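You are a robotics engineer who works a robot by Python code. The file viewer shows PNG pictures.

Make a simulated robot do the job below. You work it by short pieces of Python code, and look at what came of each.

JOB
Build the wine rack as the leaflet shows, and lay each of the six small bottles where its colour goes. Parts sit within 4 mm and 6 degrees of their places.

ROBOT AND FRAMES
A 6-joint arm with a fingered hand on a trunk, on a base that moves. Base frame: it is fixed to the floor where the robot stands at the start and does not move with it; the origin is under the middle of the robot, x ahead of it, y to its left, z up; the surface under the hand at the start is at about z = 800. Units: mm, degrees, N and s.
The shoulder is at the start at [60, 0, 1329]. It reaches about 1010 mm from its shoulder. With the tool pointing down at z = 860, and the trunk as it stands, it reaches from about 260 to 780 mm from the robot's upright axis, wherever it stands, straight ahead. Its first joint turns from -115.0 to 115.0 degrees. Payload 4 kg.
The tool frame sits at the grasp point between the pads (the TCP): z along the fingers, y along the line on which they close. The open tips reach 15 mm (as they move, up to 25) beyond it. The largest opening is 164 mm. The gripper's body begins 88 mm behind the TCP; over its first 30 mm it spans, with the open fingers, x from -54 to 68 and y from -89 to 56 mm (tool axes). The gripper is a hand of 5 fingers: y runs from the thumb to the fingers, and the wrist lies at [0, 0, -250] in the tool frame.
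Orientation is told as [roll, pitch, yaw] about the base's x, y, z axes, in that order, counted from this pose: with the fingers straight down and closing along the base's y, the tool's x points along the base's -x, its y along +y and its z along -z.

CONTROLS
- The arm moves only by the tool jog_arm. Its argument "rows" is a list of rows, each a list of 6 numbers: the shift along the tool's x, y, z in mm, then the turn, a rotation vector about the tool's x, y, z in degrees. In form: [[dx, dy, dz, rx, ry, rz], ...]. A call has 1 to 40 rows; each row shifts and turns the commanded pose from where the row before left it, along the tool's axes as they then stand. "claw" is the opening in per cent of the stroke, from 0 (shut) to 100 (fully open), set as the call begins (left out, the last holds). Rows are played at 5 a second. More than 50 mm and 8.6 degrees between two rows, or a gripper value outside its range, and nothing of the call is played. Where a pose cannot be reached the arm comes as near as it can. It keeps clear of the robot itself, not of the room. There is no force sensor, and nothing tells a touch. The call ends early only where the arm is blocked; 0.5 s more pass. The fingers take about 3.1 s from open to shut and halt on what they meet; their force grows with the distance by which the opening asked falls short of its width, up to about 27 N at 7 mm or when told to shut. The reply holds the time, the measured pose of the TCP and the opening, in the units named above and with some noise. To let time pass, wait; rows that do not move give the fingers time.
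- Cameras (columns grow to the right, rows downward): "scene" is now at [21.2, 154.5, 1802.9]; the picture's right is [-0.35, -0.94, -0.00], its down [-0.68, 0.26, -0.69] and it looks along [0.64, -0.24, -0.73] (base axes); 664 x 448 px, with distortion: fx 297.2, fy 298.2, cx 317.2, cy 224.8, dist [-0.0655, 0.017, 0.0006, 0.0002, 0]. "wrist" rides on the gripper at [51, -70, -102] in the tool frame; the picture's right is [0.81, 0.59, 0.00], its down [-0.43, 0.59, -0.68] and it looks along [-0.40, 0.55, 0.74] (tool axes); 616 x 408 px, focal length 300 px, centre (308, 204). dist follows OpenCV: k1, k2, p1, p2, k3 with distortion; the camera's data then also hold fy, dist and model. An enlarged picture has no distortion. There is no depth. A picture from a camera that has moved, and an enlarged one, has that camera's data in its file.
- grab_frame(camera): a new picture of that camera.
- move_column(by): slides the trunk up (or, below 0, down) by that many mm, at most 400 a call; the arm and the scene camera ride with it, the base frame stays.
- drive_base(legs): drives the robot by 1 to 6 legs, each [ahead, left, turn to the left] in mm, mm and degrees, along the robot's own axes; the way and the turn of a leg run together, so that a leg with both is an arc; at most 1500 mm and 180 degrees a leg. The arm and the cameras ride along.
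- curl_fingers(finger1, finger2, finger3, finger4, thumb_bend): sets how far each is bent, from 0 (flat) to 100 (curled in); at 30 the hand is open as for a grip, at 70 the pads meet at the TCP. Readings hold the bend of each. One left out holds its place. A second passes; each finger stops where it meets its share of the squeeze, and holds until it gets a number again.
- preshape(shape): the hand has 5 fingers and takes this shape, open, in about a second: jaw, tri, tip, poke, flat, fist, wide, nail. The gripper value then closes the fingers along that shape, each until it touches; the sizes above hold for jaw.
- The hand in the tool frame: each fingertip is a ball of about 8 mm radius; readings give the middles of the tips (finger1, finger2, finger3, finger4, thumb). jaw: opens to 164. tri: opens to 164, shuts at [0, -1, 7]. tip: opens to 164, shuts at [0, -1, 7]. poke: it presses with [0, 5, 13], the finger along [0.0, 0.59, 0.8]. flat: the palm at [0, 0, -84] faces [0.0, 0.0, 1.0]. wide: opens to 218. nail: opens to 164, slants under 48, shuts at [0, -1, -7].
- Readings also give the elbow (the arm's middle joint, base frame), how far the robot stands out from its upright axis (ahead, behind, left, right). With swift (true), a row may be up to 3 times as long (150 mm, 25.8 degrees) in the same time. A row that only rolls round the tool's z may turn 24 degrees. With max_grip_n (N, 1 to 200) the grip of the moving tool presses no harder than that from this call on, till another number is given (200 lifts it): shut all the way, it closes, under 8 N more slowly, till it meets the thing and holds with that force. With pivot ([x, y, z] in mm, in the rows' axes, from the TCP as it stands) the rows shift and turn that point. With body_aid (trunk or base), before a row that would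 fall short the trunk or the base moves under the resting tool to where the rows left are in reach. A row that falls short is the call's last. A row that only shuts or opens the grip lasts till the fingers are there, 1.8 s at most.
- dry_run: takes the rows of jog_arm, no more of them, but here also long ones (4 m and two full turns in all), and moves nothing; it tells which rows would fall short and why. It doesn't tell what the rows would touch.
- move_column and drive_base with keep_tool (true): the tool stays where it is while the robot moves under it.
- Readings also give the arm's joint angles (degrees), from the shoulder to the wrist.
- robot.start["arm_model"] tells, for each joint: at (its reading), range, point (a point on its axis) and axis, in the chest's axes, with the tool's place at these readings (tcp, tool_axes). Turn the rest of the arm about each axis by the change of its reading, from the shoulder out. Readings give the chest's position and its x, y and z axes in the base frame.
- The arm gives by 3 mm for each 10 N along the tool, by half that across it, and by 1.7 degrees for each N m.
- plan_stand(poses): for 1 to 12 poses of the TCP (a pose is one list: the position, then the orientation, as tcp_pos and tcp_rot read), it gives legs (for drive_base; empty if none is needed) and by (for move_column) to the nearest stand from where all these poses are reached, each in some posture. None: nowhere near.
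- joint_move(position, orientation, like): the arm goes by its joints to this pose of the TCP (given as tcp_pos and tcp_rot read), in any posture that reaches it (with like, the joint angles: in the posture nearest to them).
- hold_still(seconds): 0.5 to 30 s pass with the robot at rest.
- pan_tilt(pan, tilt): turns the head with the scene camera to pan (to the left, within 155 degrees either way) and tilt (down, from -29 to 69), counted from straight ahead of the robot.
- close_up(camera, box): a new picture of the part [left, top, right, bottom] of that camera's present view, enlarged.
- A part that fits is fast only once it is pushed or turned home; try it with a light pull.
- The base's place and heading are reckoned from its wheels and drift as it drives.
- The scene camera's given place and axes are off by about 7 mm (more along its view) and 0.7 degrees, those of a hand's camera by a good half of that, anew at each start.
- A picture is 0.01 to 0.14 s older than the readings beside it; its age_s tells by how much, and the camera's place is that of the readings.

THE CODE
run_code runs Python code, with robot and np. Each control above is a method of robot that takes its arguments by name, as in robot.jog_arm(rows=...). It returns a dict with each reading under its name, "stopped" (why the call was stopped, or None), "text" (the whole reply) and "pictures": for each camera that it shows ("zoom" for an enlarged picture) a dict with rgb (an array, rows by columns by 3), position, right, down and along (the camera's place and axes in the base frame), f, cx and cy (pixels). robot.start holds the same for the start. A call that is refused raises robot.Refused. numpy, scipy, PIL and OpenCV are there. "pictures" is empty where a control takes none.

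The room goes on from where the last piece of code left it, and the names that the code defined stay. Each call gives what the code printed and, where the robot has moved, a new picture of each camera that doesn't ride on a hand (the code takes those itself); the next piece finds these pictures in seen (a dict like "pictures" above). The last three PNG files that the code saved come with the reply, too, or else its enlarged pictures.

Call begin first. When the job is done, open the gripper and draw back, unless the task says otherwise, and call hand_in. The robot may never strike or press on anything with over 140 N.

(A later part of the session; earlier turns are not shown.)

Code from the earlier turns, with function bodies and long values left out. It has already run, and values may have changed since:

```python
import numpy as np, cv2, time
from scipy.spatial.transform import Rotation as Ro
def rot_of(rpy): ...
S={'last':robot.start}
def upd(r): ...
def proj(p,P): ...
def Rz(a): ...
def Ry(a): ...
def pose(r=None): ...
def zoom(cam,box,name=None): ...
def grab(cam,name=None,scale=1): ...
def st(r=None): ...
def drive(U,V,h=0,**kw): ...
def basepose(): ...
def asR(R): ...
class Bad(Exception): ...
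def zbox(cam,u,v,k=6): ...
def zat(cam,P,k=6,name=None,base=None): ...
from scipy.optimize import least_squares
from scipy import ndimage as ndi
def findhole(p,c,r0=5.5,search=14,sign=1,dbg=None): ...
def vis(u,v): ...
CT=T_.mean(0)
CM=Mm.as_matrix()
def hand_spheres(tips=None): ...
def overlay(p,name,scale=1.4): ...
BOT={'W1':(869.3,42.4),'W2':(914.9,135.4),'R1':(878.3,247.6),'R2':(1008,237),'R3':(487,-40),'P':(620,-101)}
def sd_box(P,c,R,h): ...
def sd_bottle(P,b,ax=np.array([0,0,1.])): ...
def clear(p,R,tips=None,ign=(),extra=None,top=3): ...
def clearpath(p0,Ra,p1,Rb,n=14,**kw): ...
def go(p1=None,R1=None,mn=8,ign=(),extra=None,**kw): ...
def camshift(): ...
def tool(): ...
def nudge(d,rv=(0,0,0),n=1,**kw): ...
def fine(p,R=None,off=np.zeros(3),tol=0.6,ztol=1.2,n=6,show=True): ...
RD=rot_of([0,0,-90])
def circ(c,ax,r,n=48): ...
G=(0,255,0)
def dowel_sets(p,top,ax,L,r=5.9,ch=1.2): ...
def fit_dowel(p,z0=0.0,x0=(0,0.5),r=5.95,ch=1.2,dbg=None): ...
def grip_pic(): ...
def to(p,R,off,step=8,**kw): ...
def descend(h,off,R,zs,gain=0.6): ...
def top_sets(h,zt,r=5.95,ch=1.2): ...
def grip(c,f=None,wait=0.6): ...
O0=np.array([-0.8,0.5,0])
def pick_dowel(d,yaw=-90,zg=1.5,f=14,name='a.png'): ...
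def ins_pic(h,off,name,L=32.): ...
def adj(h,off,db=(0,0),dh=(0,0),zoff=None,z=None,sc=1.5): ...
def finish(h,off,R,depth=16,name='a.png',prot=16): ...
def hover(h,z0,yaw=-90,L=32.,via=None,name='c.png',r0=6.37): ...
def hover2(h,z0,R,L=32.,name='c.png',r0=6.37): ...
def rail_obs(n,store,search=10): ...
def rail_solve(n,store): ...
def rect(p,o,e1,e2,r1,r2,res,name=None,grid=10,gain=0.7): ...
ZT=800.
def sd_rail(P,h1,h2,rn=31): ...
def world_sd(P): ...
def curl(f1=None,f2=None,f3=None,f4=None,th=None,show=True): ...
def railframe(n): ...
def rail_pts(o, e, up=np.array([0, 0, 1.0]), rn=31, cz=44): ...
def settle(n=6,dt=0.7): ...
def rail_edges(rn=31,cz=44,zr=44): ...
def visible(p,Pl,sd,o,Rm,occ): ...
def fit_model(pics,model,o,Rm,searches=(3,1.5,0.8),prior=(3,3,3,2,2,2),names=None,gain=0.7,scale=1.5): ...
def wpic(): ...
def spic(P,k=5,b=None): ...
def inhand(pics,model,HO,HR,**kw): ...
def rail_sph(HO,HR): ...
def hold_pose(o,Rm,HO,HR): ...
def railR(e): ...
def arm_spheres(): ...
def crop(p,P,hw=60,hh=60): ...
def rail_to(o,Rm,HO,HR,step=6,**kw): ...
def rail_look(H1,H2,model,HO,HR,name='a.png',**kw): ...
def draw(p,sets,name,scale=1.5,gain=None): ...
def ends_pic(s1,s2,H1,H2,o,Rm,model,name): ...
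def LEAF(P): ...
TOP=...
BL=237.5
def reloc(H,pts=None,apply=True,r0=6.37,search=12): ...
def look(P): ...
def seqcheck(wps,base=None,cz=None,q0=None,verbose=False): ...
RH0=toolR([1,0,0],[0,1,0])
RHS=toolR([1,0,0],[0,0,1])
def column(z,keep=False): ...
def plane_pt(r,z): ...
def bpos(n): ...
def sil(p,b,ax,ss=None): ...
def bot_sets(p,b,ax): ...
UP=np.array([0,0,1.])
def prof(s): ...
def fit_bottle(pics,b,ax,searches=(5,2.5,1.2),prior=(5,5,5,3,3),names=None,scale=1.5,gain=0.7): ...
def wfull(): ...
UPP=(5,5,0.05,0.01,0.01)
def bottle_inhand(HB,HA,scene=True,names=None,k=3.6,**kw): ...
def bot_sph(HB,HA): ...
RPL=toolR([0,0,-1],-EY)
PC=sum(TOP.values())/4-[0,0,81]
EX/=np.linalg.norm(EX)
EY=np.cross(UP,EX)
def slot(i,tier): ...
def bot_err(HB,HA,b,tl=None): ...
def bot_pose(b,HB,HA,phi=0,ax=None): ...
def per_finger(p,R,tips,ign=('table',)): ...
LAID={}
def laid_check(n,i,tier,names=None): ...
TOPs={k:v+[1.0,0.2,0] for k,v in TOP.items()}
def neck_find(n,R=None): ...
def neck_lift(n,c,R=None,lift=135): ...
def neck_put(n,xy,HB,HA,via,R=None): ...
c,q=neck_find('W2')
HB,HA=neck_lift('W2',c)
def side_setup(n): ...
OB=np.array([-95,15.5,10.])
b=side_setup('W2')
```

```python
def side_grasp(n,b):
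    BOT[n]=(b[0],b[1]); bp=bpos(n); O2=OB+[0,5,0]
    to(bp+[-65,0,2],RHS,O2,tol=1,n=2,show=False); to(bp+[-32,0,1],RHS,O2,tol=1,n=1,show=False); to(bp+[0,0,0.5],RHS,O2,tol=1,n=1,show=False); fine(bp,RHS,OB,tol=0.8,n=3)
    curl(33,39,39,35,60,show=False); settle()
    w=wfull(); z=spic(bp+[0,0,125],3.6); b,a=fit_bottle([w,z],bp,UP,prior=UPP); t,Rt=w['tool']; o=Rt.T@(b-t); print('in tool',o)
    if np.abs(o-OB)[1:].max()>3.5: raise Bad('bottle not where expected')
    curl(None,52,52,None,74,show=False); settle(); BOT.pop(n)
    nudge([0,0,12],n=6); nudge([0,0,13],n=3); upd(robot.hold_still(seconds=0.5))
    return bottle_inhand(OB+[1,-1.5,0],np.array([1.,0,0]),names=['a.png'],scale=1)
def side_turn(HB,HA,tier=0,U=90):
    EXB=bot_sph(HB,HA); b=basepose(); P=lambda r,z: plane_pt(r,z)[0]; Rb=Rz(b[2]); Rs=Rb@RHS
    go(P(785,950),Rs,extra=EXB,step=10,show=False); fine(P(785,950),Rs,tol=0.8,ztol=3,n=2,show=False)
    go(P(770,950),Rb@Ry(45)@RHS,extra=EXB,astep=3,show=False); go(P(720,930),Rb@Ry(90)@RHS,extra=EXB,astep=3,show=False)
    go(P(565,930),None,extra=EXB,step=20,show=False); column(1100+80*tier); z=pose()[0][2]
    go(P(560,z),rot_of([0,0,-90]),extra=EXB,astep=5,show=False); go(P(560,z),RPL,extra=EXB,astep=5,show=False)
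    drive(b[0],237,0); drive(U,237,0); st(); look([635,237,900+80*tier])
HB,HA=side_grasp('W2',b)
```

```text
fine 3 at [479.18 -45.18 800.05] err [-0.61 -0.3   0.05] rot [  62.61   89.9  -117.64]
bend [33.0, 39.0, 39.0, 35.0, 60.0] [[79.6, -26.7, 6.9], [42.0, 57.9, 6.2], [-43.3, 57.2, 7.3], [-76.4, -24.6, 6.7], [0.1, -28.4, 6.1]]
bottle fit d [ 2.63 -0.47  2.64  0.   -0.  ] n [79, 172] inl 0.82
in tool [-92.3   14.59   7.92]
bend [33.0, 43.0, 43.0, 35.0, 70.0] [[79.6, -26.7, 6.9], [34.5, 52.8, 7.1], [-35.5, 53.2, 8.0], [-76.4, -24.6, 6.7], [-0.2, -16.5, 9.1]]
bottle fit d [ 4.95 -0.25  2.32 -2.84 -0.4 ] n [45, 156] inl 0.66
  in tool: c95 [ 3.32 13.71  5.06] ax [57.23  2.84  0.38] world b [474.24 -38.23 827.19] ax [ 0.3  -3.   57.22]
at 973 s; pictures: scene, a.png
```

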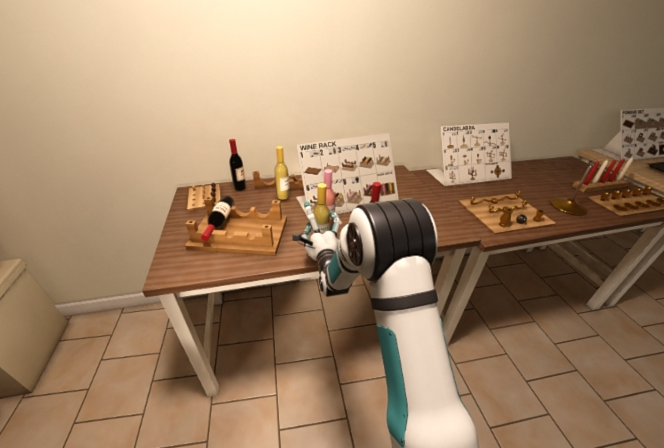

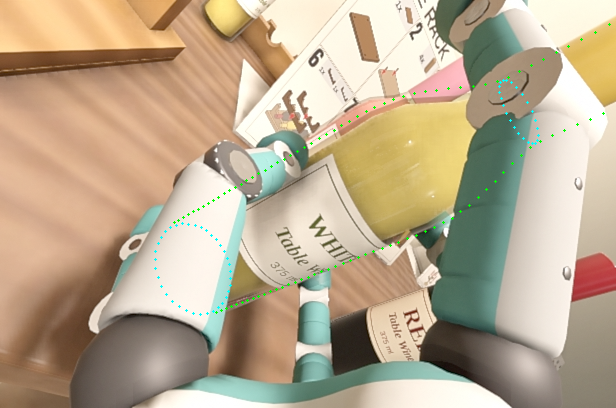

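```python
import inspect,types
_fb=fit_bottle
def fit_bottle(pics,b,ax,searches=(5,2.5,1.2),prior=(5,5,5,3,3),names=None,scale=1.5,gain=0.7,e1=None):
    b0=np.array(b,float); ax0=np.array(ax,float)
    e1=np.cross(ax0,[0.01,1,0.02] if abs(ax0[1])<0.8 else [1,0,0]) if e1 is None else e1-ax0*(e1@ax0); e1=e1/np.linalg.norm(e1); e2=np.cross(ax0,e1); x=np.zeros(5)
    def PB(x):
        a=Ro.from_rotvec(e1*x[3]+e2*x[4],degrees=True).apply(ax0); c=b0+95*ax0+e1*x[0]+e2*x[1]+ax0*x[2]; return c-95*a,a
    ss=np.concatenate([np.arange(8,126,2.),np.arange(183,BL-2,1.5)]); th=np.linspace(0,2*np.pi,48,endpoint=False)
    def pts(p,b,a):
        f1=np.cross(a,e2); f1/=np.linalg.norm(f1); f2=np.cross(a,f1); rad=np.cos(th)[:,None]*f1+np.sin(th)[:,None]*f2; tg=np.cross(a,rad)
        P=np.vstack([sil(p,b,a,ss),b+BL*a+13.3*rad,b+NS*a+13.6*rad]); T=np.vstack([np.tile(a,(2*len(ss),1)),tg,tg]); return P,T,rad
    def vismask(p,b,a):
        P,T,rad=pts(p,b,a); cam=p['position']; D=cam-P; L=np.linalg.norm(D,axis=1); D/=L[:,None]; uv=proj(p,P); H,W=p['rgb'].shape[:2]
        ok=(uv[:,0]>8)&(uv[:,0]<W-8)&(uv[:,1]>8)&(uv[:,1]<H-8)&((P-cam)@p['along']>20); n=2*len(ss)
        ok[n:n+48]&=((D[n:n+48]*rad).sum(1)>0.1)|(D[n:n+48]@a>0.1); ok[n+48:]&=(D[n+48:]*rad).sum(1)>0.25
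        for s in (6,15,30,50): ok&=sd_bottle(P+D*s,b,a)>-0.8
        if p.get('occ') is not None:
            for c,rr in zip(*p['occ']):
                if np.linalg.norm(c-cam)<rr+8: continue
                v=c-P; s=(v*D).sum(1); d2=(v*v).sum(1)-s*s; ok&=~((d2<(rr+2)**2)&(s>-6)&(s<L))
        return ok
    for sr in searches:
        b,a=PB(x); meas=[]
        for p in pics:
            ok=vismask(p,b,a); P,T,_=pts(p,b,a); P=P[ok];T=T[ok]
            if not len(P): continue
            uv=proj(p,P); tv=proj(p,P+0.5*T)-uv; tv/=np.linalg.norm(tv,axis=1)[:,None]; nv=np.stack([-tv[:,1],tv[:,0]],1); k=p['f']/((P-p['position'])@p['along'])
            im=np.log(p['rgb'].astype(np.float32)+25); s_=np.linspace(-1,1,41); rng=np.maximum(sr*k,2.0); g=0
            sm=lambda X: np.stack([ndi.map_coordinates(im[...,c],[X[...,1]-.5,X[...,0]-.5],order=1,mode='nearest') for c in range(3)],-1)
            for aa in (-2,-1,0,1,2):
                X=uv[:,None,:]+nv[:,None,:]*(s_[None,:,None]*rng[:,None,None])+tv[:,None,:]*aa; g=g+sm(X+nv[:,None,:]*0.8)-sm(X-nv[:,None,:]*0.8)
            g=np.linalg.norm(g,axis=-1)/5; j=g.argmax(1); gm=g.max(1); good=(gm>0.08)&(j>0)&(j<40); idx=np.where(ok)[0][good]
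            meas.append((p,idx,(uv+nv*(s_[j]*rng)[:,None])[good],nv[good],k[good],np.minimum(gm[good]/0.3,1)))
        def rs(x):
            b,a=PB(x); return np.concatenate([((proj(p,pts(p,b,a)[0][idx])-tg)*nv).sum(1)/k*w for p,idx,tg,nv,k,w in meas]+[0.125*x/np.array(prior)]*16)
        f=least_squares(rs,x,loss='soft_l1',f_scale=0.3); x=f.x
    b,a=PB(x); print('bottle fit d',x,'n',[len(m_[1]) for m_ in meas],'inl',round(float(np.mean(np.abs(f.fun[:-80])<0.6)),2))
    for p,nm in zip(pics,names or []):
        if nm: draw(p,bot_sets(p,b,a),nm,scale=scale,gain=gain)
    return b,a
NS=178.5
def held(HB,HA,names=None,k=3.0,scale=1.2):
    ft=np.array(S['last']['fingertips']); y=(ft[4,1]+(ft[1,1]+ft[2,1])/2)/2; c=HB+95*HA; c[1]=y; HB=c-95*HA
    w=wfull(); t,Rt=w['tool']; pics=[w,spic(t+Rt@(HB+125*HA),k)]
    b,a=fit_bottle(pics,t+Rt@HB,Rt@HA,names=names,prior=(0.15,3,3,2,2),e1=Rt[:,1],scale=scale); HB,HA=Rt.T@(b-t),Rt.T@a; print('  in tool: c95',HB+95*HA,'ax',HA*57.3,'tips y',y); return HB,HA
HB,HA=held(np.array([-93,17,9.]),np.array([1.,0,0]))
side_turn(HB,HA); reloc(TOPs)
HB,HA=held(HB,HA,names=['a.png','b.png'])
```

```text
bottle fit d [ 0.14  0.14 -1.15 -0.32  0.94] n [61, 160] inl 0.66
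  in tool: c95 [ 0.85 18.72  9.14] ax [57.29  0.94  0.32] tips y 18.575
base [-331.99  233.29    0.48]
base [ 80.79 234.94  -0.1 ]
t 998.4 W [ 640.67  236.41 1027.7 ] [ -0.2   -0.1  -17.41] w 65.4 J [-0.2, 13.9, 0.0, 103.7, -0.1, 62.3, -72.5] chest 1098
   A [ 6.7  -6.18] 6.41 0.99
   B [ 6.55 -6.98] 6.38 0.92
   C [ 2.32 -6.32] 6.39 0.92
   D [ 3.4  -5.89] 6.41 0.92
reloc shift [-4.74  6.34] ang 0.66 res 0.8926406317977893
bottle fit d [ 0.2   1.18  0.52  0.17 -1.02] n [59, 148] inl 0.67
  in tool: c95 [ 1.36 19.08 10.32] ax [57.3  -0.08  0.15] tips y 18.875
at 1000 s; pictures: scene, a.png, b.png
```

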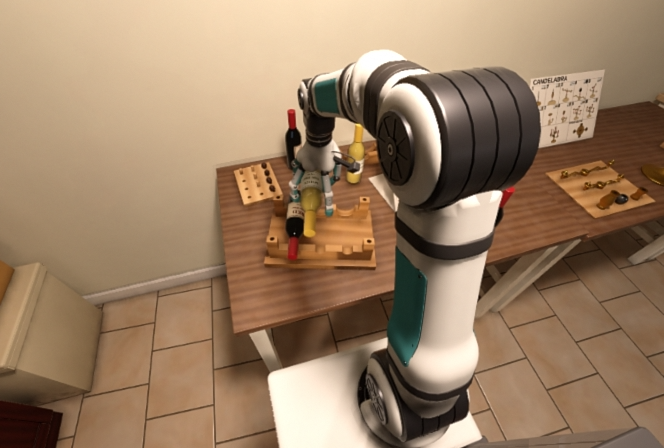

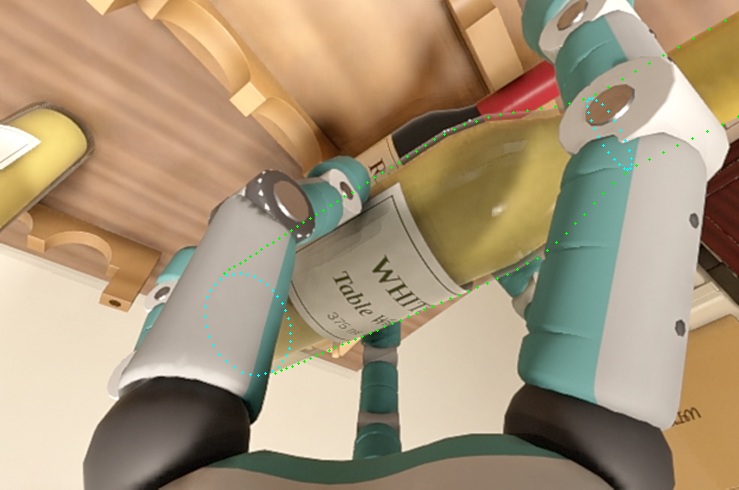

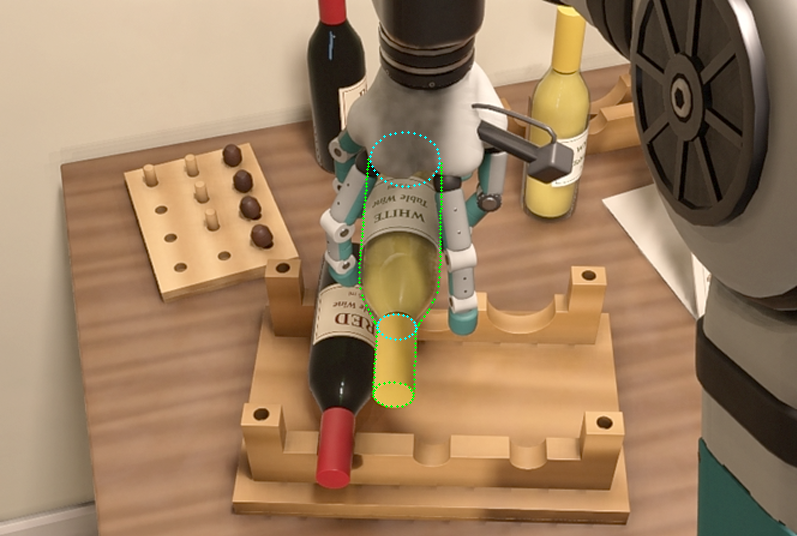

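```python
def bot_hover(i,tier,HB,HA,phi):
    SL=slot(i,tier); EXB=bot_sph(HB,HA); p,R=bot_pose(SL,HB,HA,phi); pf=per_finger(p,R,S['last']['fingertips']); print(pf,clear(p,R))
    if clear(p,R)[0][0]<2: raise Bad('tight')
    go(*bot_pose(SL+[0,0,120],HB,HA,phi),extra=EXB,step=15,astep=4,show=False); go(*bot_pose(SL+[0,0,55],HB,HA,phi),extra=EXB,step=12,mn=5,show=False); upd(robot.hold_still(seconds=0.5))
    HB,HA=held(HB,HA); p,R=bot_pose(SL,HB,HA,phi); C95=HB+95*HA; tgt=SL-95*EY
    to(tgt+[0,0,30],R,C95,tol=1,n=2,show=False); to(tgt+[0,0,10],R,C95,step=5,tol=0.8,n=3)
    HB,HA=held(HB,HA,names=['a.png','b.png']); bot_err(HB,HA,SL); return HB,HA
def bot_release(n,i,tier,HB,HA):
    SL=slot(i,tier); C95=HB+95*HA; tgt=SL-95*EY
    descend(tgt,C95,None,[6,2.5,0],0.5); HB2,HA2=held(HB,HA); bot_err(HB2,HA2,SL)
    bd=S['last']['bend']; f=min(bd[1],bd[2])-2.3
    curl(None,f,f,None,60,show=False); settle(); LAID[n]=(SL,-EY)
    p,R=pose(); nudge(-R[:,2]*16,n=8); nudge(-R[:,2]*40,n=5); nudge([0,0,70],n=4)
HB,HA=bot_hover(0,0,HB,HA,27)
```

```text
['S1 11.6', 'laidR3 15.6', 'L1 7.3', 'L1 5.3', 'plate 19.6'] [(5.3, 'L1'), (11.6, 'S1'), (14.6, 'laidR3')]
bottle fit d [-0.77  0.03 -0.71  0.    0.47] n [61, 172] inl 0.76
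  in tool: c95 [ 0.65 17.63 10.35] ax [57.3   0.39  0.15] tips y 18.4
fine 0 at [663.05 228.8  873.56] err [ 0.34  0.61 -0.14] rot [ 27.12  -0.1  -16.47]
bottle fit d [-0.72 -0.13  1.07 -0.01 -0.2 ] n [61, 174] inl 0.73
  in tool: c95 [ 1.72 17.69 10.23] ax [57.3   0.19  0.15] tips y 18.4
  err (right,back,up) at back rail [-0.98 -0.93 10.12] at front rail [ 0.03 -0.92  9.71]
at 1008 s; pictures: scene, a.png, b.png
```

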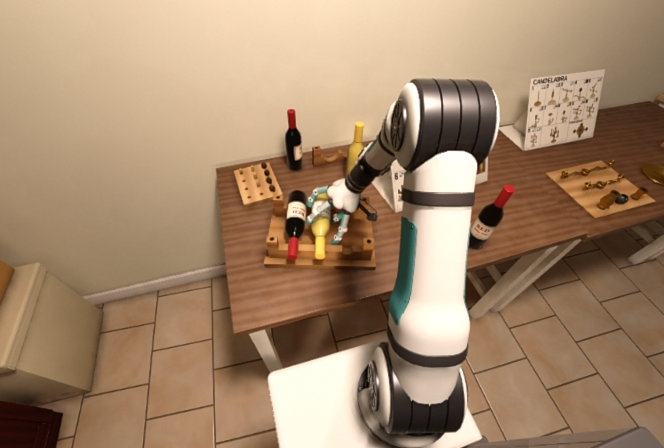

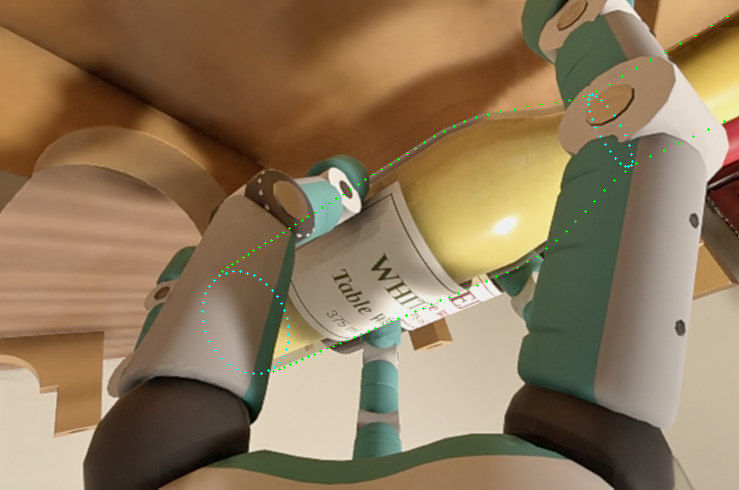

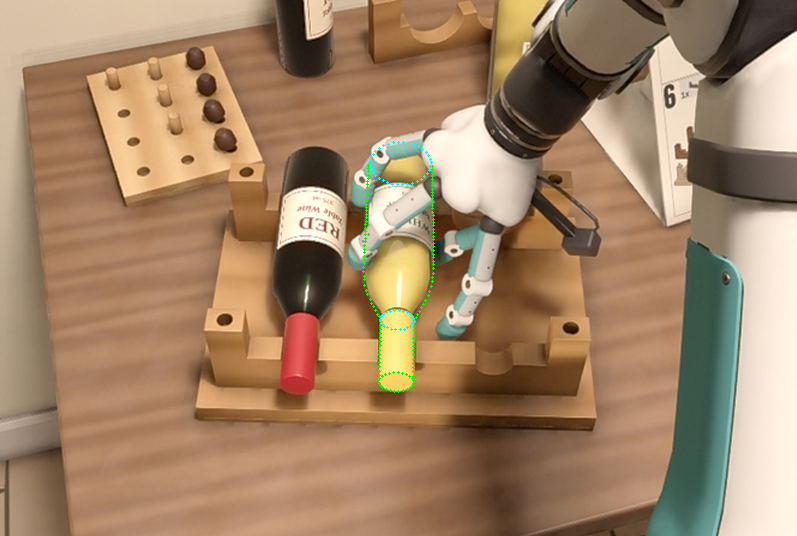

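```python
bot_release('W2',0,0,HB,HA)
grip(100,None,1.5); upd(robot.preshape(shape='tri'))
def topview(P,h=230,yaw=-107,tilt=30):
    # camera above P, picture's down towards heading yaw+54
    R=rot_of([0,0,yaw]); right=R@CM[:,0]; R=Ro.from_rotvec(right*tilt,degrees=True).as_matrix()@R
    if (R@CM[:,2])[2]>(rot_of([0,0,yaw])@CM[:,2])[2]: R=Ro.from_rotvec(-2*right*tilt,degrees=True).as_matrix()@R
    return np.array(P)+[0,0,h]-R@CT,R
zb=821+42.7
VW=[]
for k,(s,nm) in enumerate(((-113,'a.png'),(124,'b.png'))):
    P=PC+EY*s-EX*39; P[2]=zb; p,R=topview(P,290,-161,22); go(p,R,show=False); upd(robot.hold_still(seconds=0.5))
    z=zat('wrist',P,2.0); VW.append(z); rect(z,[PC[0],PC[1],zb],EX,EY,(-155,40),(s-55,s+55) if k else (s-25,s+85),0.22,nm,10)
```

```text
dz 6 bottom-hole [-0.58  0.83  6.72] w 65.3
  dz 2.5 bottom-hole [0.01 0.44 2.73] w 65.3
  dz 0 bottom-hole [ 0.47 -1.    1.12] w 65.3
bottle fit d [-0.4  -0.11  0.26 -0.35  0.2 ] n [59, 177] inl 0.69
  in tool: c95 [ 1.99 18.33 10.12] ax [57.3   0.39  0.5 ] tips y 18.725
  err (right,back,up) at back rail [0.36 0.47 1.94] at front rail [0.16 0.47 0.58]
bend [33.0, 40.0, 40.0, 35.0, 60.0] [[79.6, -26.7, 6.9], [41.4, 57.0, 7.0], [-40.3, 56.4, 7.0], [-76.4, -24.6, 6.7], [-0.1, -29.7, 6.8]]
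at 1031 s; pictures: scene, a.png, b.png
```

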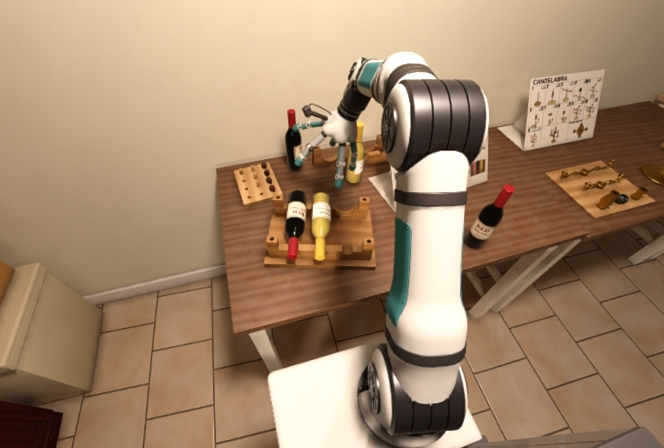

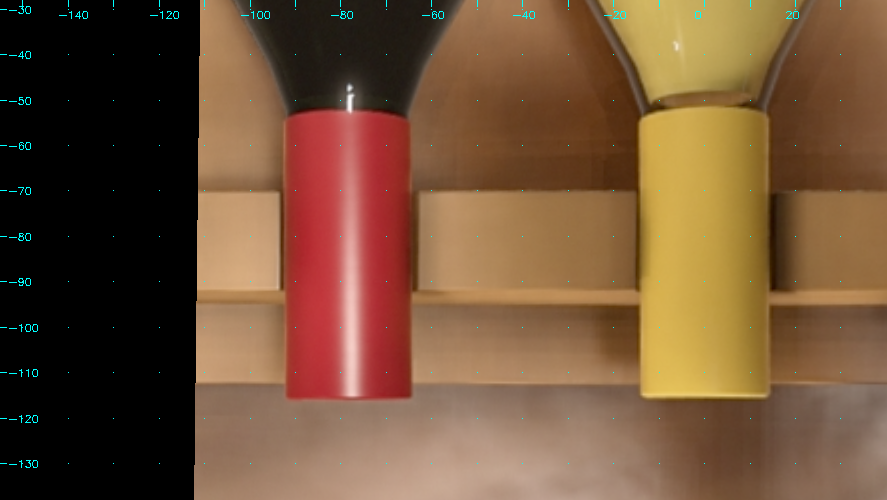

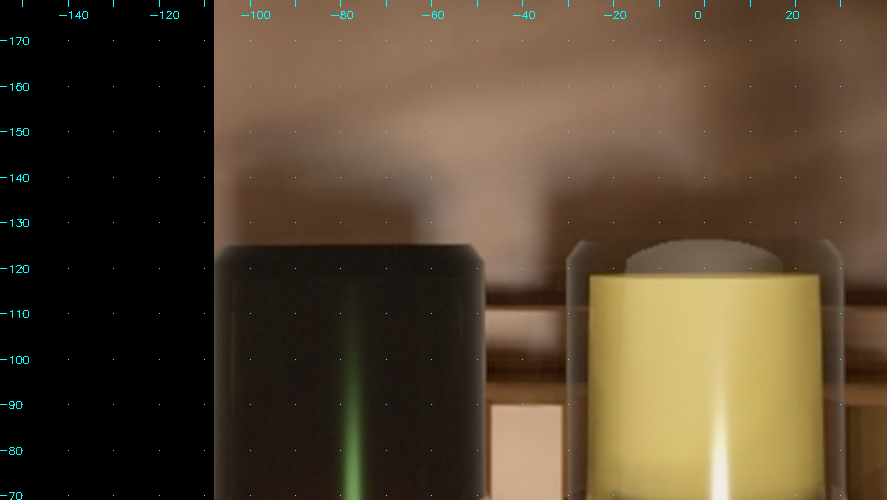

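```python
BL=241.; _ss=np.linspace(0,BL,80); NS=178.
def prof(s): return np.interp(s,[0,128,140,150,160,170,178,BL],[29.6,29.6,28.3,25.3,21,16.3,13.8,13.8])
def slot(i,tier): return PC+EX*78*i+EY*125.2+[0,0,43.0+81*tier]
LAID={'R3':(slot(-1,0),-EY),'W2':(slot(0,0),-EY)}
p,R=topview(PC+[0,0,42],290,-161,22); go(p+[0,0,20],R,show=False); go([640,237,1080],RD,show=False); column(1230)
BOT['R1']=(491.5,-236.5)
b=side_setup('R1')
```

```text
base [-321.78 -216.27   -0.41]
bend [30.0, 30.0, 30.0, 35.0, 50.0] [[86.1, -27.9, 7.3], [53.1, 72.9, 7.1], [-53.0, 73.0, 7.3], [-76.6, -24.7, 6.5], [0.3, -46.3, 5.0]]
bottle fit d [-1.77  1.54 -0.05 -0.    0.  ] n [93, 234] inl 0.65
[ 493.26 -238.05  799.95]
at 1065 s; pictures: scene, a.png, b.png
```

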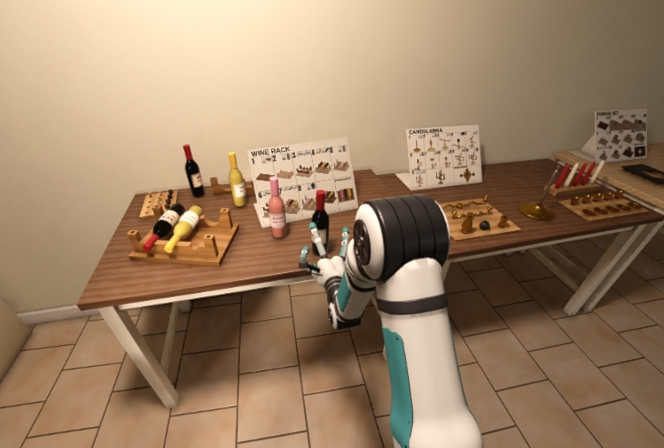

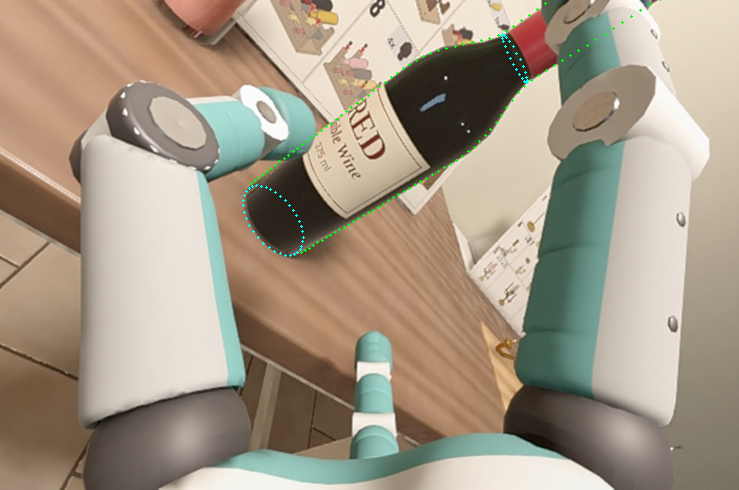

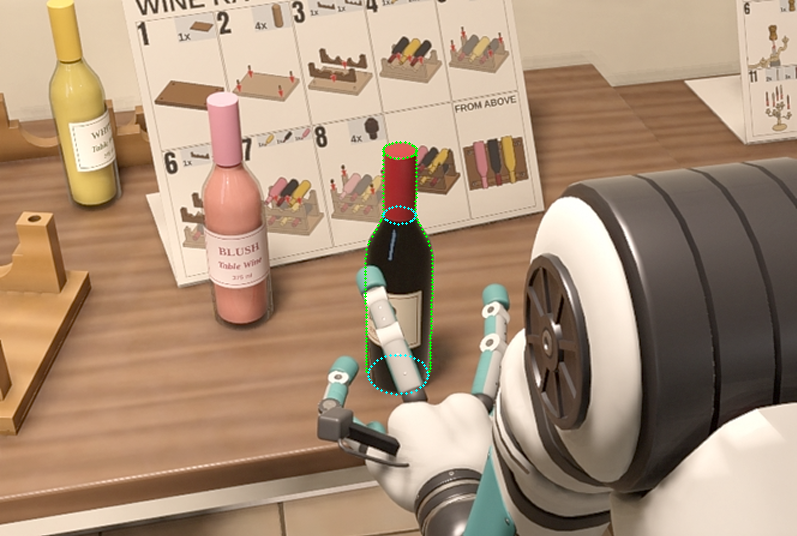

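```python
OB=np.array([-95,15.5,11.])
HB,HA=side_grasp('R1',b); HB,HA=held(HB,HA)
tp=S['last']['fingertips']
for f4 in ([-76,-25,7],[-86,-28,7],[-95,-31,2],[-106,-35,-6],[-113,-36,-11]):
    for phi in (12,18,24):
        p,R=bot_pose(slot(1,0),HB+[0,0,1.5],HA,phi); print(f4,phi,per_finger(p,R,[tp[0],tp[1],tp[2],f4,tp[4]]))
```

```text
fine 1 at [ 493.3  -238.17  800.37] err [ 0.04 -0.11  0.37] rot [-41.15  89.74 138.85]
bend [33.0, 39.0, 39.0, 35.0, 60.0] [[79.5, -25.9, 7.1], [42.4, 58.1, 7.2], [-41.9, 57.5, 7.0], [-76.6, -24.7, 6.5], [0.1, -27.7, 5.7]]
bottle fit d [-0.27  0.09 -0.04 -0.    0.  ] n [80, 179] inl 0.76
in tool [-95.46  15.89  11.31]
bend [33.0, 44.0, 44.0, 35.0, 70.0] [[79.5, -25.9, 7.1], [35.4, 49.0, 7.7], [-34.9, 49.4, 8.4], [-76.6, -24.7, 6.5], [-0.2, -19.5, 11.6]]
bottle fit d [-4.34  0.29 -2.84 -1.68  1.21] n [60, 170] inl 0.75
  in tool: c95 [-1.84 14.33 15.34] ax [57.26  1.66 -1.22] world b [ 499.1  -234.03  822.88] ax [-1.2  -1.82 57.26]
bottle fit d [-0.38  0.79 -0.84 -0.26 -0.09] n [57, 174] inl 0.72
  in tool: c95 [-2.65 14.87 16.14] ax [57.27  1.57 -0.97] tips y 15.274999999999999
[-76, -25, 7] 12 ['S1 10.4', 'laidW2 13.4', 'L1 9.8', 'L1 1.5', 'L1 29.0']
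[-76, -25, 7] 18 ['S1 10.4', 'laidW2 16.1', 'L1 12.9', 'L1 0.8', 'L1 29.2']
[-76, -25, 7] 24 ['S1 10.4', 'laidW2 19.1', 'L1 15.7', 'L1 0.1', 'plate 26.5']
[-86, -28, 7] 12 ['S1 10.4', 'laidW2 13.4', 'L1 9.8', 'L1 2.1', 'L1 29.0']
[-86, -28, 7] 18 ['S1 10.4', 'laidW2 16.1', 'L1 12.9', 'L1 0.4', 'L1 29.2']
[-86, -28, 7] 24 ['S1 10.4', 'laidW2 19.1', 'L1 15.7', 'L1 -2.4', 'plate 26.5']
[-95, -31, 2] 12 ['S1 10.4', 'laidW2 13.4', 'L1 9.8', 'L1 7.7', 'L1 29.0']
[-95, -31, 2] 18 ['S1 10.4', 'laidW2 16.1', 'L1 12.9', 'L1 5.3', 'L1 29.2']
[-95, -31, 2] 24 ['S1 10.4', 'laidW2 19.1', 'L1 15.7', 'L1 1.7', 'plate 26.5']
[-106, -35, -6] 12 ['S1 10.4', 'laidW2 13.4', 'L1 9.8', 'L1 14.8', 'L1 29.0']
[-106, -35, -6] 18 ['S1 10.4', 'laidW2 16.1', 'L1 12.9', 'L1 11.1', 'L1 29.2']
[-106, -35, -6] 24 ['S1 10.4', 'laidW2 19.1', 'L1 15.7', 'L1 6.7', 'plate 26.5']
[-113, -36, -11] 12 ['S1 10.4', 'laidW2 13.4', 'L1 9.8', 'L1 14.7', 'L1 29.0']
[-113, -36, -11] 18 ['S1 10.4', 'laidW2 16.1', 'L1 12.9', 'L1 10.1', 'L1 29.2']
[-113, -36, -11] 24 ['S1 10.4', 'laidW2 19.1', 'L1 15.7', 'L1 5.8', 'plate 26.5']
at 1079 s; pictures: scene, a.png
```

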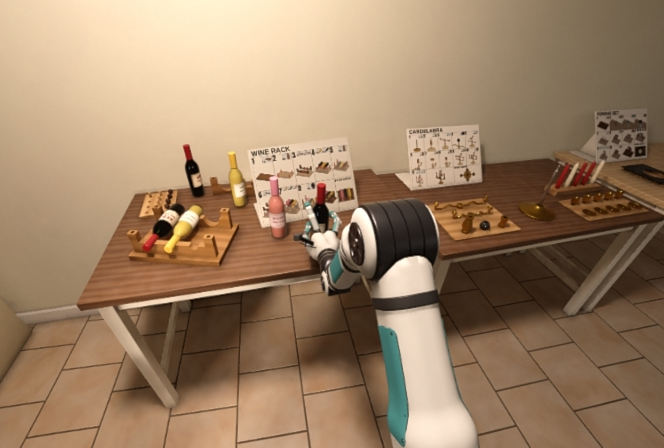

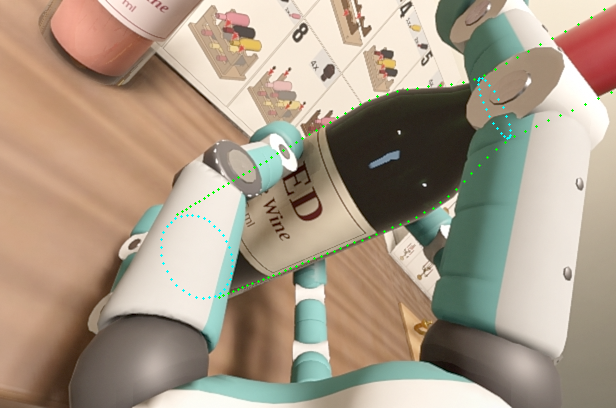

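```python
t,Rt=tool(); a=Rt@HA; R=Ro.from_rotvec(np.cross(a,UP)).as_matrix()@Rt; bb=t+Rt@HB; g=np.array([bb[0],bb[1],ZT])
to(g+[0,0,9],R,HB,step=4,tol=1.5,n=1); descend(g,HB,None,[4,1,-1],0.0); print(clear(*pose()))
curl(None,38,38,None,58,show=False); settle()
t,Rt=tool(); bb=t+Rt@HB; bp=np.array([bb[0],bb[1],ZT]); w=wfull(); z=spic(bp+[0,0,125],3.6); b,a=fit_bottle([w,z],bp,UP,prior=UPP,names=['a.png'],scale=1); print(b,Rt.T@(b-t))
```

```text
fine 1 at [ 499.68 -236.15  810.7 ] err [ 0.2  -1.43  1.7 ] rot [  67.71   88.36 -112.32]
  dz 4 bottom-hole [0.11 0.78 2.82] w 64.9
  dz 1 bottom-hole [-0.11  0.04  2.12] w 64.9
  dz -1 bottom-hole [-0.48 -0.19 -0.42] w 64.9
[(10.1, 'table'), (118.3, 'P'), (178.8, 'leaflet')]
bend [33.0, 38.0, 38.0, 35.0, 57.0] [[79.5, -25.9, 7.1], [42.9, 58.9, 5.9], [-43.0, 58.2, 5.6], [-76.6, -24.7, 6.5], [0.2, -35.1, 7.3]]
bottle fit d [ 2.59 -0.28 -0.05 -0.    0.  ] n [90, 173] inl 0.5
[ 495.28 -234.92  799.95] [-96.13  11.99  15.15]
at 1086 s; pictures: scene, a.png
```

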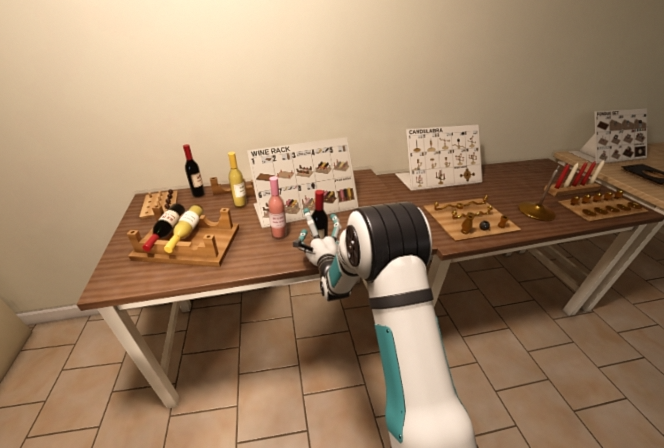

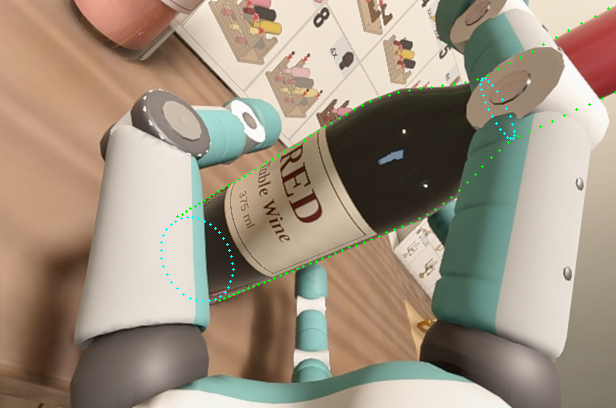

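```python
OB=np.array([-95,15.5,7.5]); bp=np.array([495.3,-235,ZT])
fine(bp+[-7,0,0],RHS,OB+[0,1.5,0],tol=0.8,n=2); fine(bp,RHS,OB,tol=0.7,n=3)
curl(33,39,39,35,60,show=False); settle()
w=wfull(); z=spic(bp+[0,0,125],3.6); b,a=fit_bottle([w,z],bp,UP,prior=UPP); t,Rt=w['tool']; print('in tool',Rt.T@(b-t))
curl(None,52,52,None,74,show=False); settle()
nudge([0,0,12],n=6); nudge([0,0,13],n=3); upd(robot.hold_still(seconds=0.5))
HB,HA=held(OB+[0,0,3],np.array([1.,0,0]))
curl(f4=14,show=False); settle(8); HB,HA=held(HB,HA,names=['a.png'],scale=1)
```

```text
fine 2 at [ 486.43 -235.63  799.44] err [-1.87 -0.63 -0.56] rot [  62.84   89.75 -117.13]
fine 1 at [ 495.49 -235.57  800.5 ] err [ 0.19 -0.57  0.5 ] rot [  47.07   89.78 -132.86]
bend [33.0, 39.0, 39.0, 35.0, 60.0] [[79.5, -25.9, 7.1], [43.2, 57.3, 6.9], [-42.6, 59.4, 5.8], [-76.6, -24.7, 6.5], [-0.1, -28.8, 7.4]]
bottle fit d [ 0.48 -0.18 -0.05 -0.    0.  ] n [81, 171] inl 0.59
in tool [-95.94  14.83   7.02]
bend [33.0, 45.0, 45.0, 35.0, 70.0] [[79.5, -25.9, 7.1], [34.8, 49.0, 7.2], [-34.5, 48.7, 7.1], [-76.6, -24.7, 6.5], [-0.4, -20.8, 10.9]]
bottle fit d [ 1.14  1.09 -4.11  0.6   0.59] n [56, 177] inl 0.7
  in tool: c95 [-4.11 14.86 11.59] ax [57.29  0.59 -0.6 ] tips y 13.725000000000001
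bend [33.0, 45.0, 45.0, 17.0, 70.0] [[79.5, -25.9, 7.1], [33.4, 48.6, 6.3], [-35.4, 48.1, 7.1], [-100.5, -33.5, -2.6], [-0.2, -20.9, 12.5]]
bottle fit d [ 1.15  0.11 -0.15 -0.06  0.31] n [57, 179] inl 0.67
  in tool: c95 [-4.27 14.87 11.7 ] ax [57.29  0.9  -0.55] tips y 13.725000000000001
at 1096 s; pictures: scene, a.png
```

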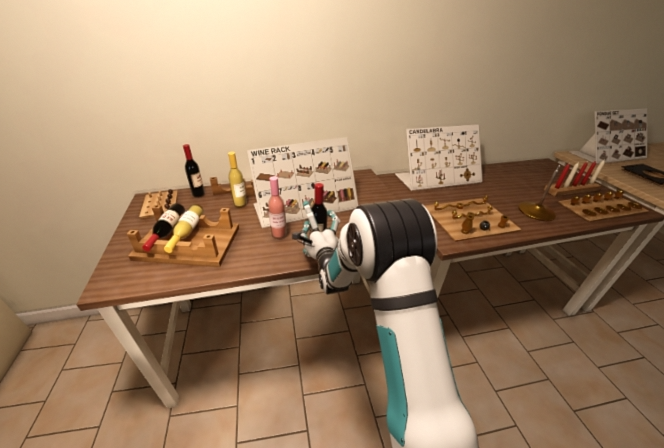

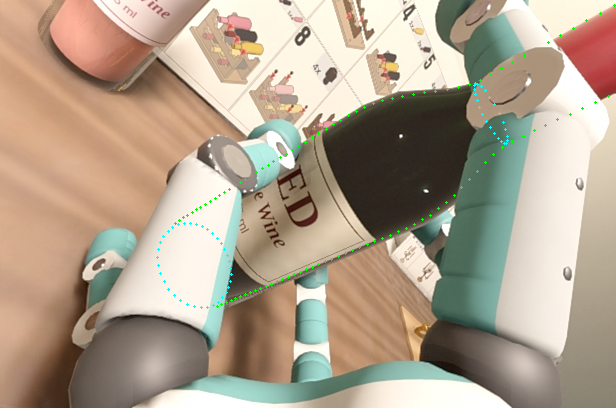

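```python
side_turn(HB,HA); reloc(TOPs); HB,HA=held(HB,HA)
HB,HA=bot_hover(1,0,HB,HA,14)
```

```text
base [-322.29  246.07   -0.49]
base [ 72.71 240.7    0.46]
t 1122.8 W [ 632.93  247.11 1029.7 ] [  0.2    0.1  -16.45] w 64.7 J [-0.2, 13.8, 0.0, 103.6, 0.2, 62.5, -73.0] chest 1099
   A [  4.8  -10.85] 6.4 0.96
   B [  4.5  -12.13] 6.37 0.99
   C [ -0.7  -11.17] 6.37 0.92
   D [  0.54 -10.05] 6.4 0.92
reloc shift [-2.28 11.05] ang 0.88 res 0.7948991086620083
bottle fit d [ 0.18  0.49  0.34  0.81 -0.92] n [56, 153] inl 0.82
  in tool: c95 [-3.94 13.13 12.19] ax [57.28 -0.02 -1.36] tips y 12.95
['S1 8.0', 'laidW2 10.6', 'L1 8.0', 'L1 7.2', 'plate 27.2'] [(7.2, 'L1'), (8.0, 'S1'), (10.6, 'laidW2')]
bottle fit d [-0.2  -2.54  1.8  -0.69 -0.21] n [60, 175] inl 0.69
  in tool: c95 [-2.2  12.75  9.6 ] ax [57.3  -0.23 -0.67] tips y 12.95
fine 0 at [641.82 153.21 874.61] err [0.63 0.02 0.61] rot [ 13.94  -0.48 -17.15]
bottle fit d [-2.34  0.26  1.31  0.73  0.87] n [63, 167] inl 0.65
  in tool: c95 [-0.89 10.61  9.85] ax [57.28  0.64 -1.4 ] tips y 12.95
  err (right,back,up) at back rail [ 2.13 -0.72  8.95] at front rail [ 1.13 -0.69 11.83]
at 1133 s; pictures: scene, a.png, b.png
```

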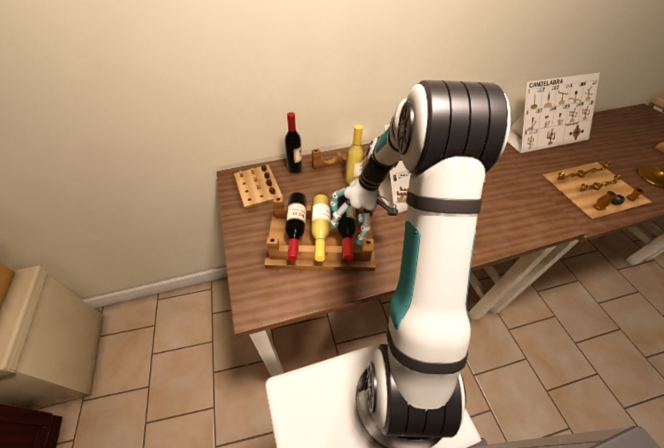

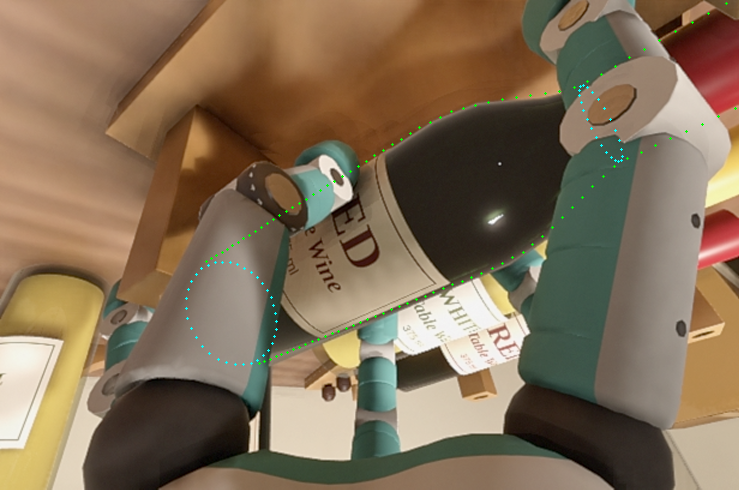

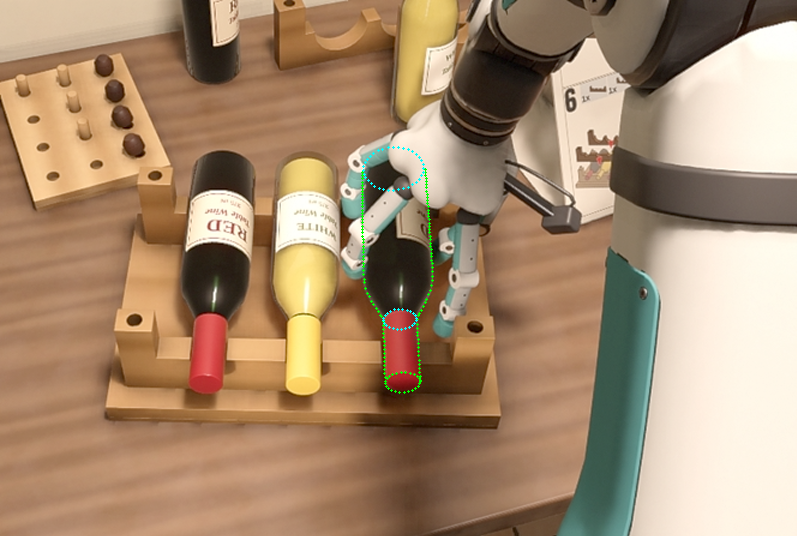

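```python
SL=slot(1,0); p,R=bot_pose(SL,HB,HA,14); fine(SL-95*EY+[0,0,8],R,HB+95*HA,n=3,tol=0.8)
bot_release('R1',1,0,HB,HA)
upd(robot.preshape(shape='tri')); grip(100,None,1.0)
def ends_view(s,tier,i,nm,yaw=-161):
    zb=821+43+81*tier; P=PC+EY*s+EX*78*i; P[2]=zb; p,R=topview(P,290-60*tier,yaw,22); go(p,R,show=False); upd(robot.hold_still(seconds=0.5))
    z=zat('wrist',P,2.0); return rect(z,[PC[0],PC[1],zb],EX,EY,(78*i-65,78*i+65),(s-55,s+25) if s>0 else (s-25,s+60),0.22,nm,10)
go([640,200,1090],rot_of([0,0,-100]),show=False)
ends_view(-113,0,0.6,'a.png')
```

```text
fine 1 at [640.98 152.7  872.41] err [-0.21 -0.5   0.41] rot [ 14.06  -1.42 -16.86]
  dz 6 bottom-hole [ 0.7  -1.36  4.78] w 64.7
  dz 2.5 bottom-hole [-1.51 -0.28  3.46] w 64.7
  dz 0 bottom-hole [0.81 0.01 0.85] w 64.7
bottle fit d [-2.02 -0.8   2.27  1.55  0.42] n [58, 173] inl 0.69
  in tool: c95 [ 1.38 10.68  8.99] ax [57.21  1.06 -2.95] tips y 12.675
  err (right,back,up) at back rail [ 0.01 -1.54  0.06] at front rail [-0.35 -1.46  5.13]
bend [33.0, 43.0, 43.0, 14.0, 60.0] [[79.5, -25.9, 7.1], [36.8, 51.1, 7.1], [-36.9, 50.7, 6.7], [-104.2, -33.8, -5.3], [0.0, -29.2, 6.2]]
at 1152 s; pictures: scene, a.png
```

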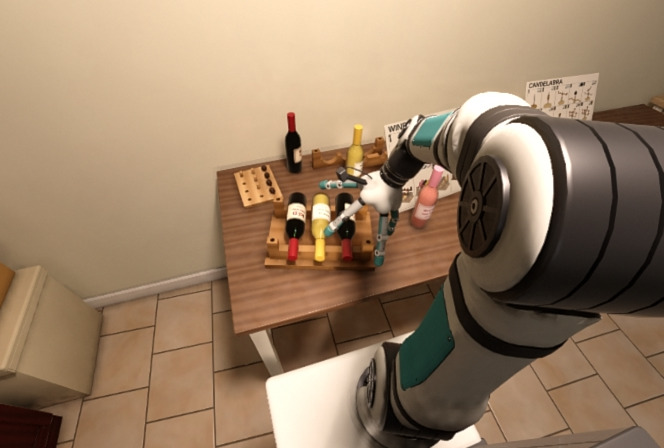

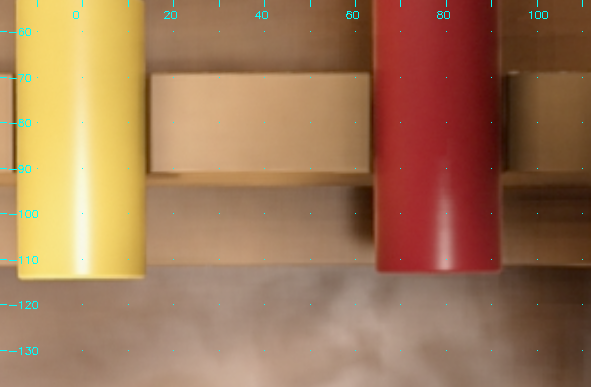

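```python
LAID['R1']=(slot(1,0),-EY)
go([620,237,1090],RD,show=False); column(1329); go([580,240,1180],RD,show=False)
drive(285,200,0); go([700,380,1150],RD,show=False); look([660,237,900]); reloc(TOPs)
def tray_fit(cells,views):
    A=[];B=[]
    for p,o in views:
        go(p,o,show=False); upd(robot.hold_still(seconds=0.5)); b=grab('wrist')
        for (i,j) in cells:
            P=cell(i,j,817); u,v=proj(b,P)[0]
            if not vis(u,v): continue
            hh=findhole(zoom('wrist',zbox('wrist',u,v,6)),P,6.6,8); print((i,j),hh['c'][:2]-P[:2],round(hh['r'],2),round(hh['q'],2))
            if hh['q']>0.7: A.append([i,j]);B.append(hh['c'][:2])
    A=np.array(A,float);B=np.array(B)
    f=least_squares(lambda x:np.concatenate([(x[:2]+44*np.stack([A[:,0],-A[:,1]],1)@Rz(x[2])[:2,:2].T-B).ravel(),[(x[2]-TRAY[2])*0.5]]),TRAY); print(f.x,np.abs(f.fun).max()); TRAY[:]=f.x
TRAY=np.array([866.3,434.8,5.6])
def cell(i,j,z): return np.append(TRAY[:2]+Rz(TRAY[2])[:2,:2]@np.array([44*i,-44*j]),z)
tray_fit([(0,0),(1,0),(2,0),(0,1)],[([860,420,960],[0,0,-54]),([900,450,950],[0,0,-110])])
print([cell(*c,837) for c in ((3,0),(3,1),(2,1),(1,1))])
```

```text
STOPPED: stopped in leg 1: the robot was blocked (the scanner: something stands in the base's way); the commanded pose is now the measured one
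base [264.33 204.42   1.3 ]
   A [-0.5  -0.71] 6.44 1.0
   B [-0.31 -0.03] 6.42 0.91
   C [-1.99  0.26] 6.41 0.96
   D [-1.58 -0.91] 6.7 0.63
reloc shift [1.09 0.35] ang 0.13 res 0.8267082590743229
(0, 0) [0.05 0.68] 6.66 1.0
(1, 0) [0.71 0.88] 6.65 1.0
(2, 0) [1.36 1.06] 6.65 1.0
(0, 1) [0.23 0.03] 6.66 1.0
(0, 0) [0.9  0.36] 6.65 1.0
(1, 0) [1.46 0.55] 6.64 1.0
(2, 0) [2.04 0.75] 6.64 1.0
(0, 1) [ 1.11 -0.21] 6.64 1.0
[867.26 435.22   5.76] 1.1017367776896663
[array([998.59, 448.47, 837.  ]), array([1003.01,  404.69,  837.  ]), array([959.23, 400.27, 837.  ]), array([915.45, 395.86, 837.  ])]
at 1176 s; pictures: scene, 1937_zoom.png, 1938_zoom.png, 1939_zoom.png
```

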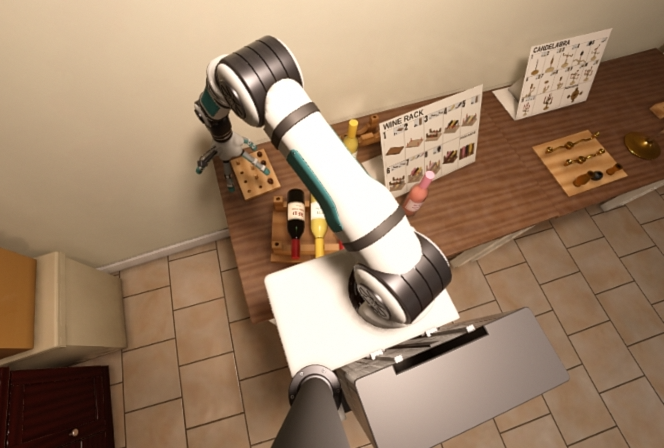

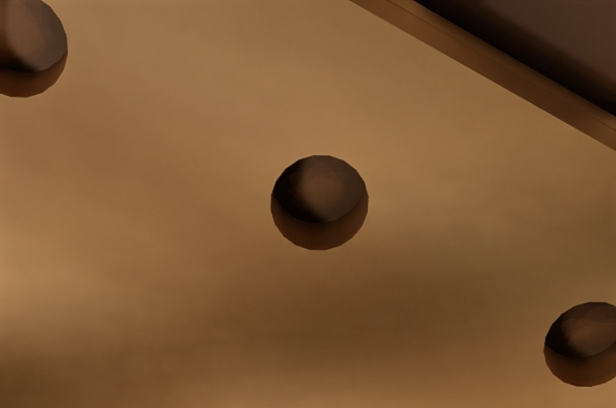

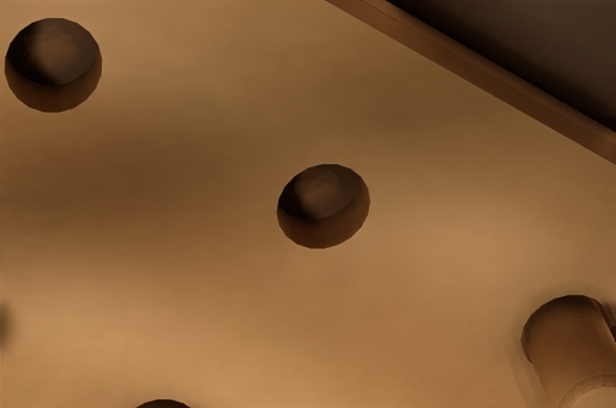

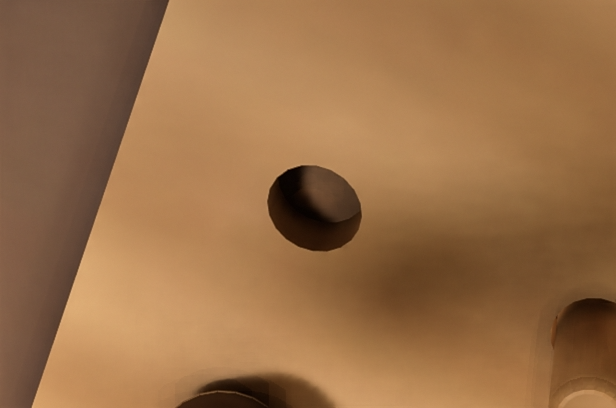

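```python
def drive(U,V,h=0,**kw):
    b=basepose(); d=Rz(-b[2])@np.array([U-b[0],V-b[1],0]); dh=h-b[2]
    legs=[[float(d[0]),float(d[1]),0]]
    if abs(dh)>0.7: legs.append([0,0,float(dh)])
    r=upd(robot.drive_base(legs=legs,**kw)); print('base',basepose())
    if r.get('stopped'): raise Bad(r['stopped'])
    return r
TRAY[:]=[866.8,435.3,5.76]
def cell(i,j,z): return np.append(TRAY[:2]+Rz(TRAY[2])[:2,:2]@np.array([44.6*i,-44.6*j]),z)
go([850,420,1010],RD,show=False); column(1230,True); st()
def pick_dowel(d,yaw=-90,zg=1.5,f=10,name='a.png',c=18,zs=1000):
    R=rot_of([0,0,yaw]); d=np.array(d,float)
    grip(c,None,0.5)
    p=pose()[0]; go([p[0],p[1],max(p[2],zs)],show=False); go([820,400,max(p[2],zs)],R,show=False); go(d+[0,0,110],R,show=False); go(d+[0,0,32],R,mn=5,show=False)
    to(d+[0,0,15],R,O0,tol=0.8,n=3,show=False)
    z=zat('wrist',d-[0,0,8],5); draw(z,top_sets(d-[0,0,21],d[2])[:2],name,scale=0.8,gain=0.7)
    t,Rt=to(d+[0,0,zg],R,O0,step=5,tol=0.7,ztol=0.8,n=4)
    r=grip(0,f,1.0); t,Rt=tool(); z0=t[2]-d[2]; print('width',r['grip_width'],'z0',z0)
    nudge([0,0,24],n=8); nudge([0,0,40],n=3); p=pose()[0]; go([p[0]-20,p[1],950],show=False); go([820,400,zs],show=False)
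    return z0
z0=pick_dowel(cell(3,0,837.3))
R=RD; go(TOP['B']+[0,0,100],R,show=False); h,off=hover2(TOP['B'],z0-0.7,R)
```

```text
t 1179.3 W [ 850.19  420.6  1011.3 ] [  0.3    0.   -90.35] w 163.4 J [-20.8, 34.9, 0.0, 95.8, 0.0, 48.9, 22.5] chest 1229
fine 4 at [1000.38  448.49  838.37] err [ 0.45 -0.24 -0.43] rot [  0.05   0.09 -90.08]
width 7.3 z0 2.0831125353805646
hole [753.47 343.1  902.  ] 6.522371859156403 0.7083333333333334
dowel [-1.4  1.4] 0.19266027
fine 1 at [752.98 343.13 905.41] err [ 0.1   0.33 -0.59] rot [  0.02   0.1  -90.08]
bottom-hole [0.1  0.33 3.41]
at 1206 s; pictures: scene, a.png, c.png
```

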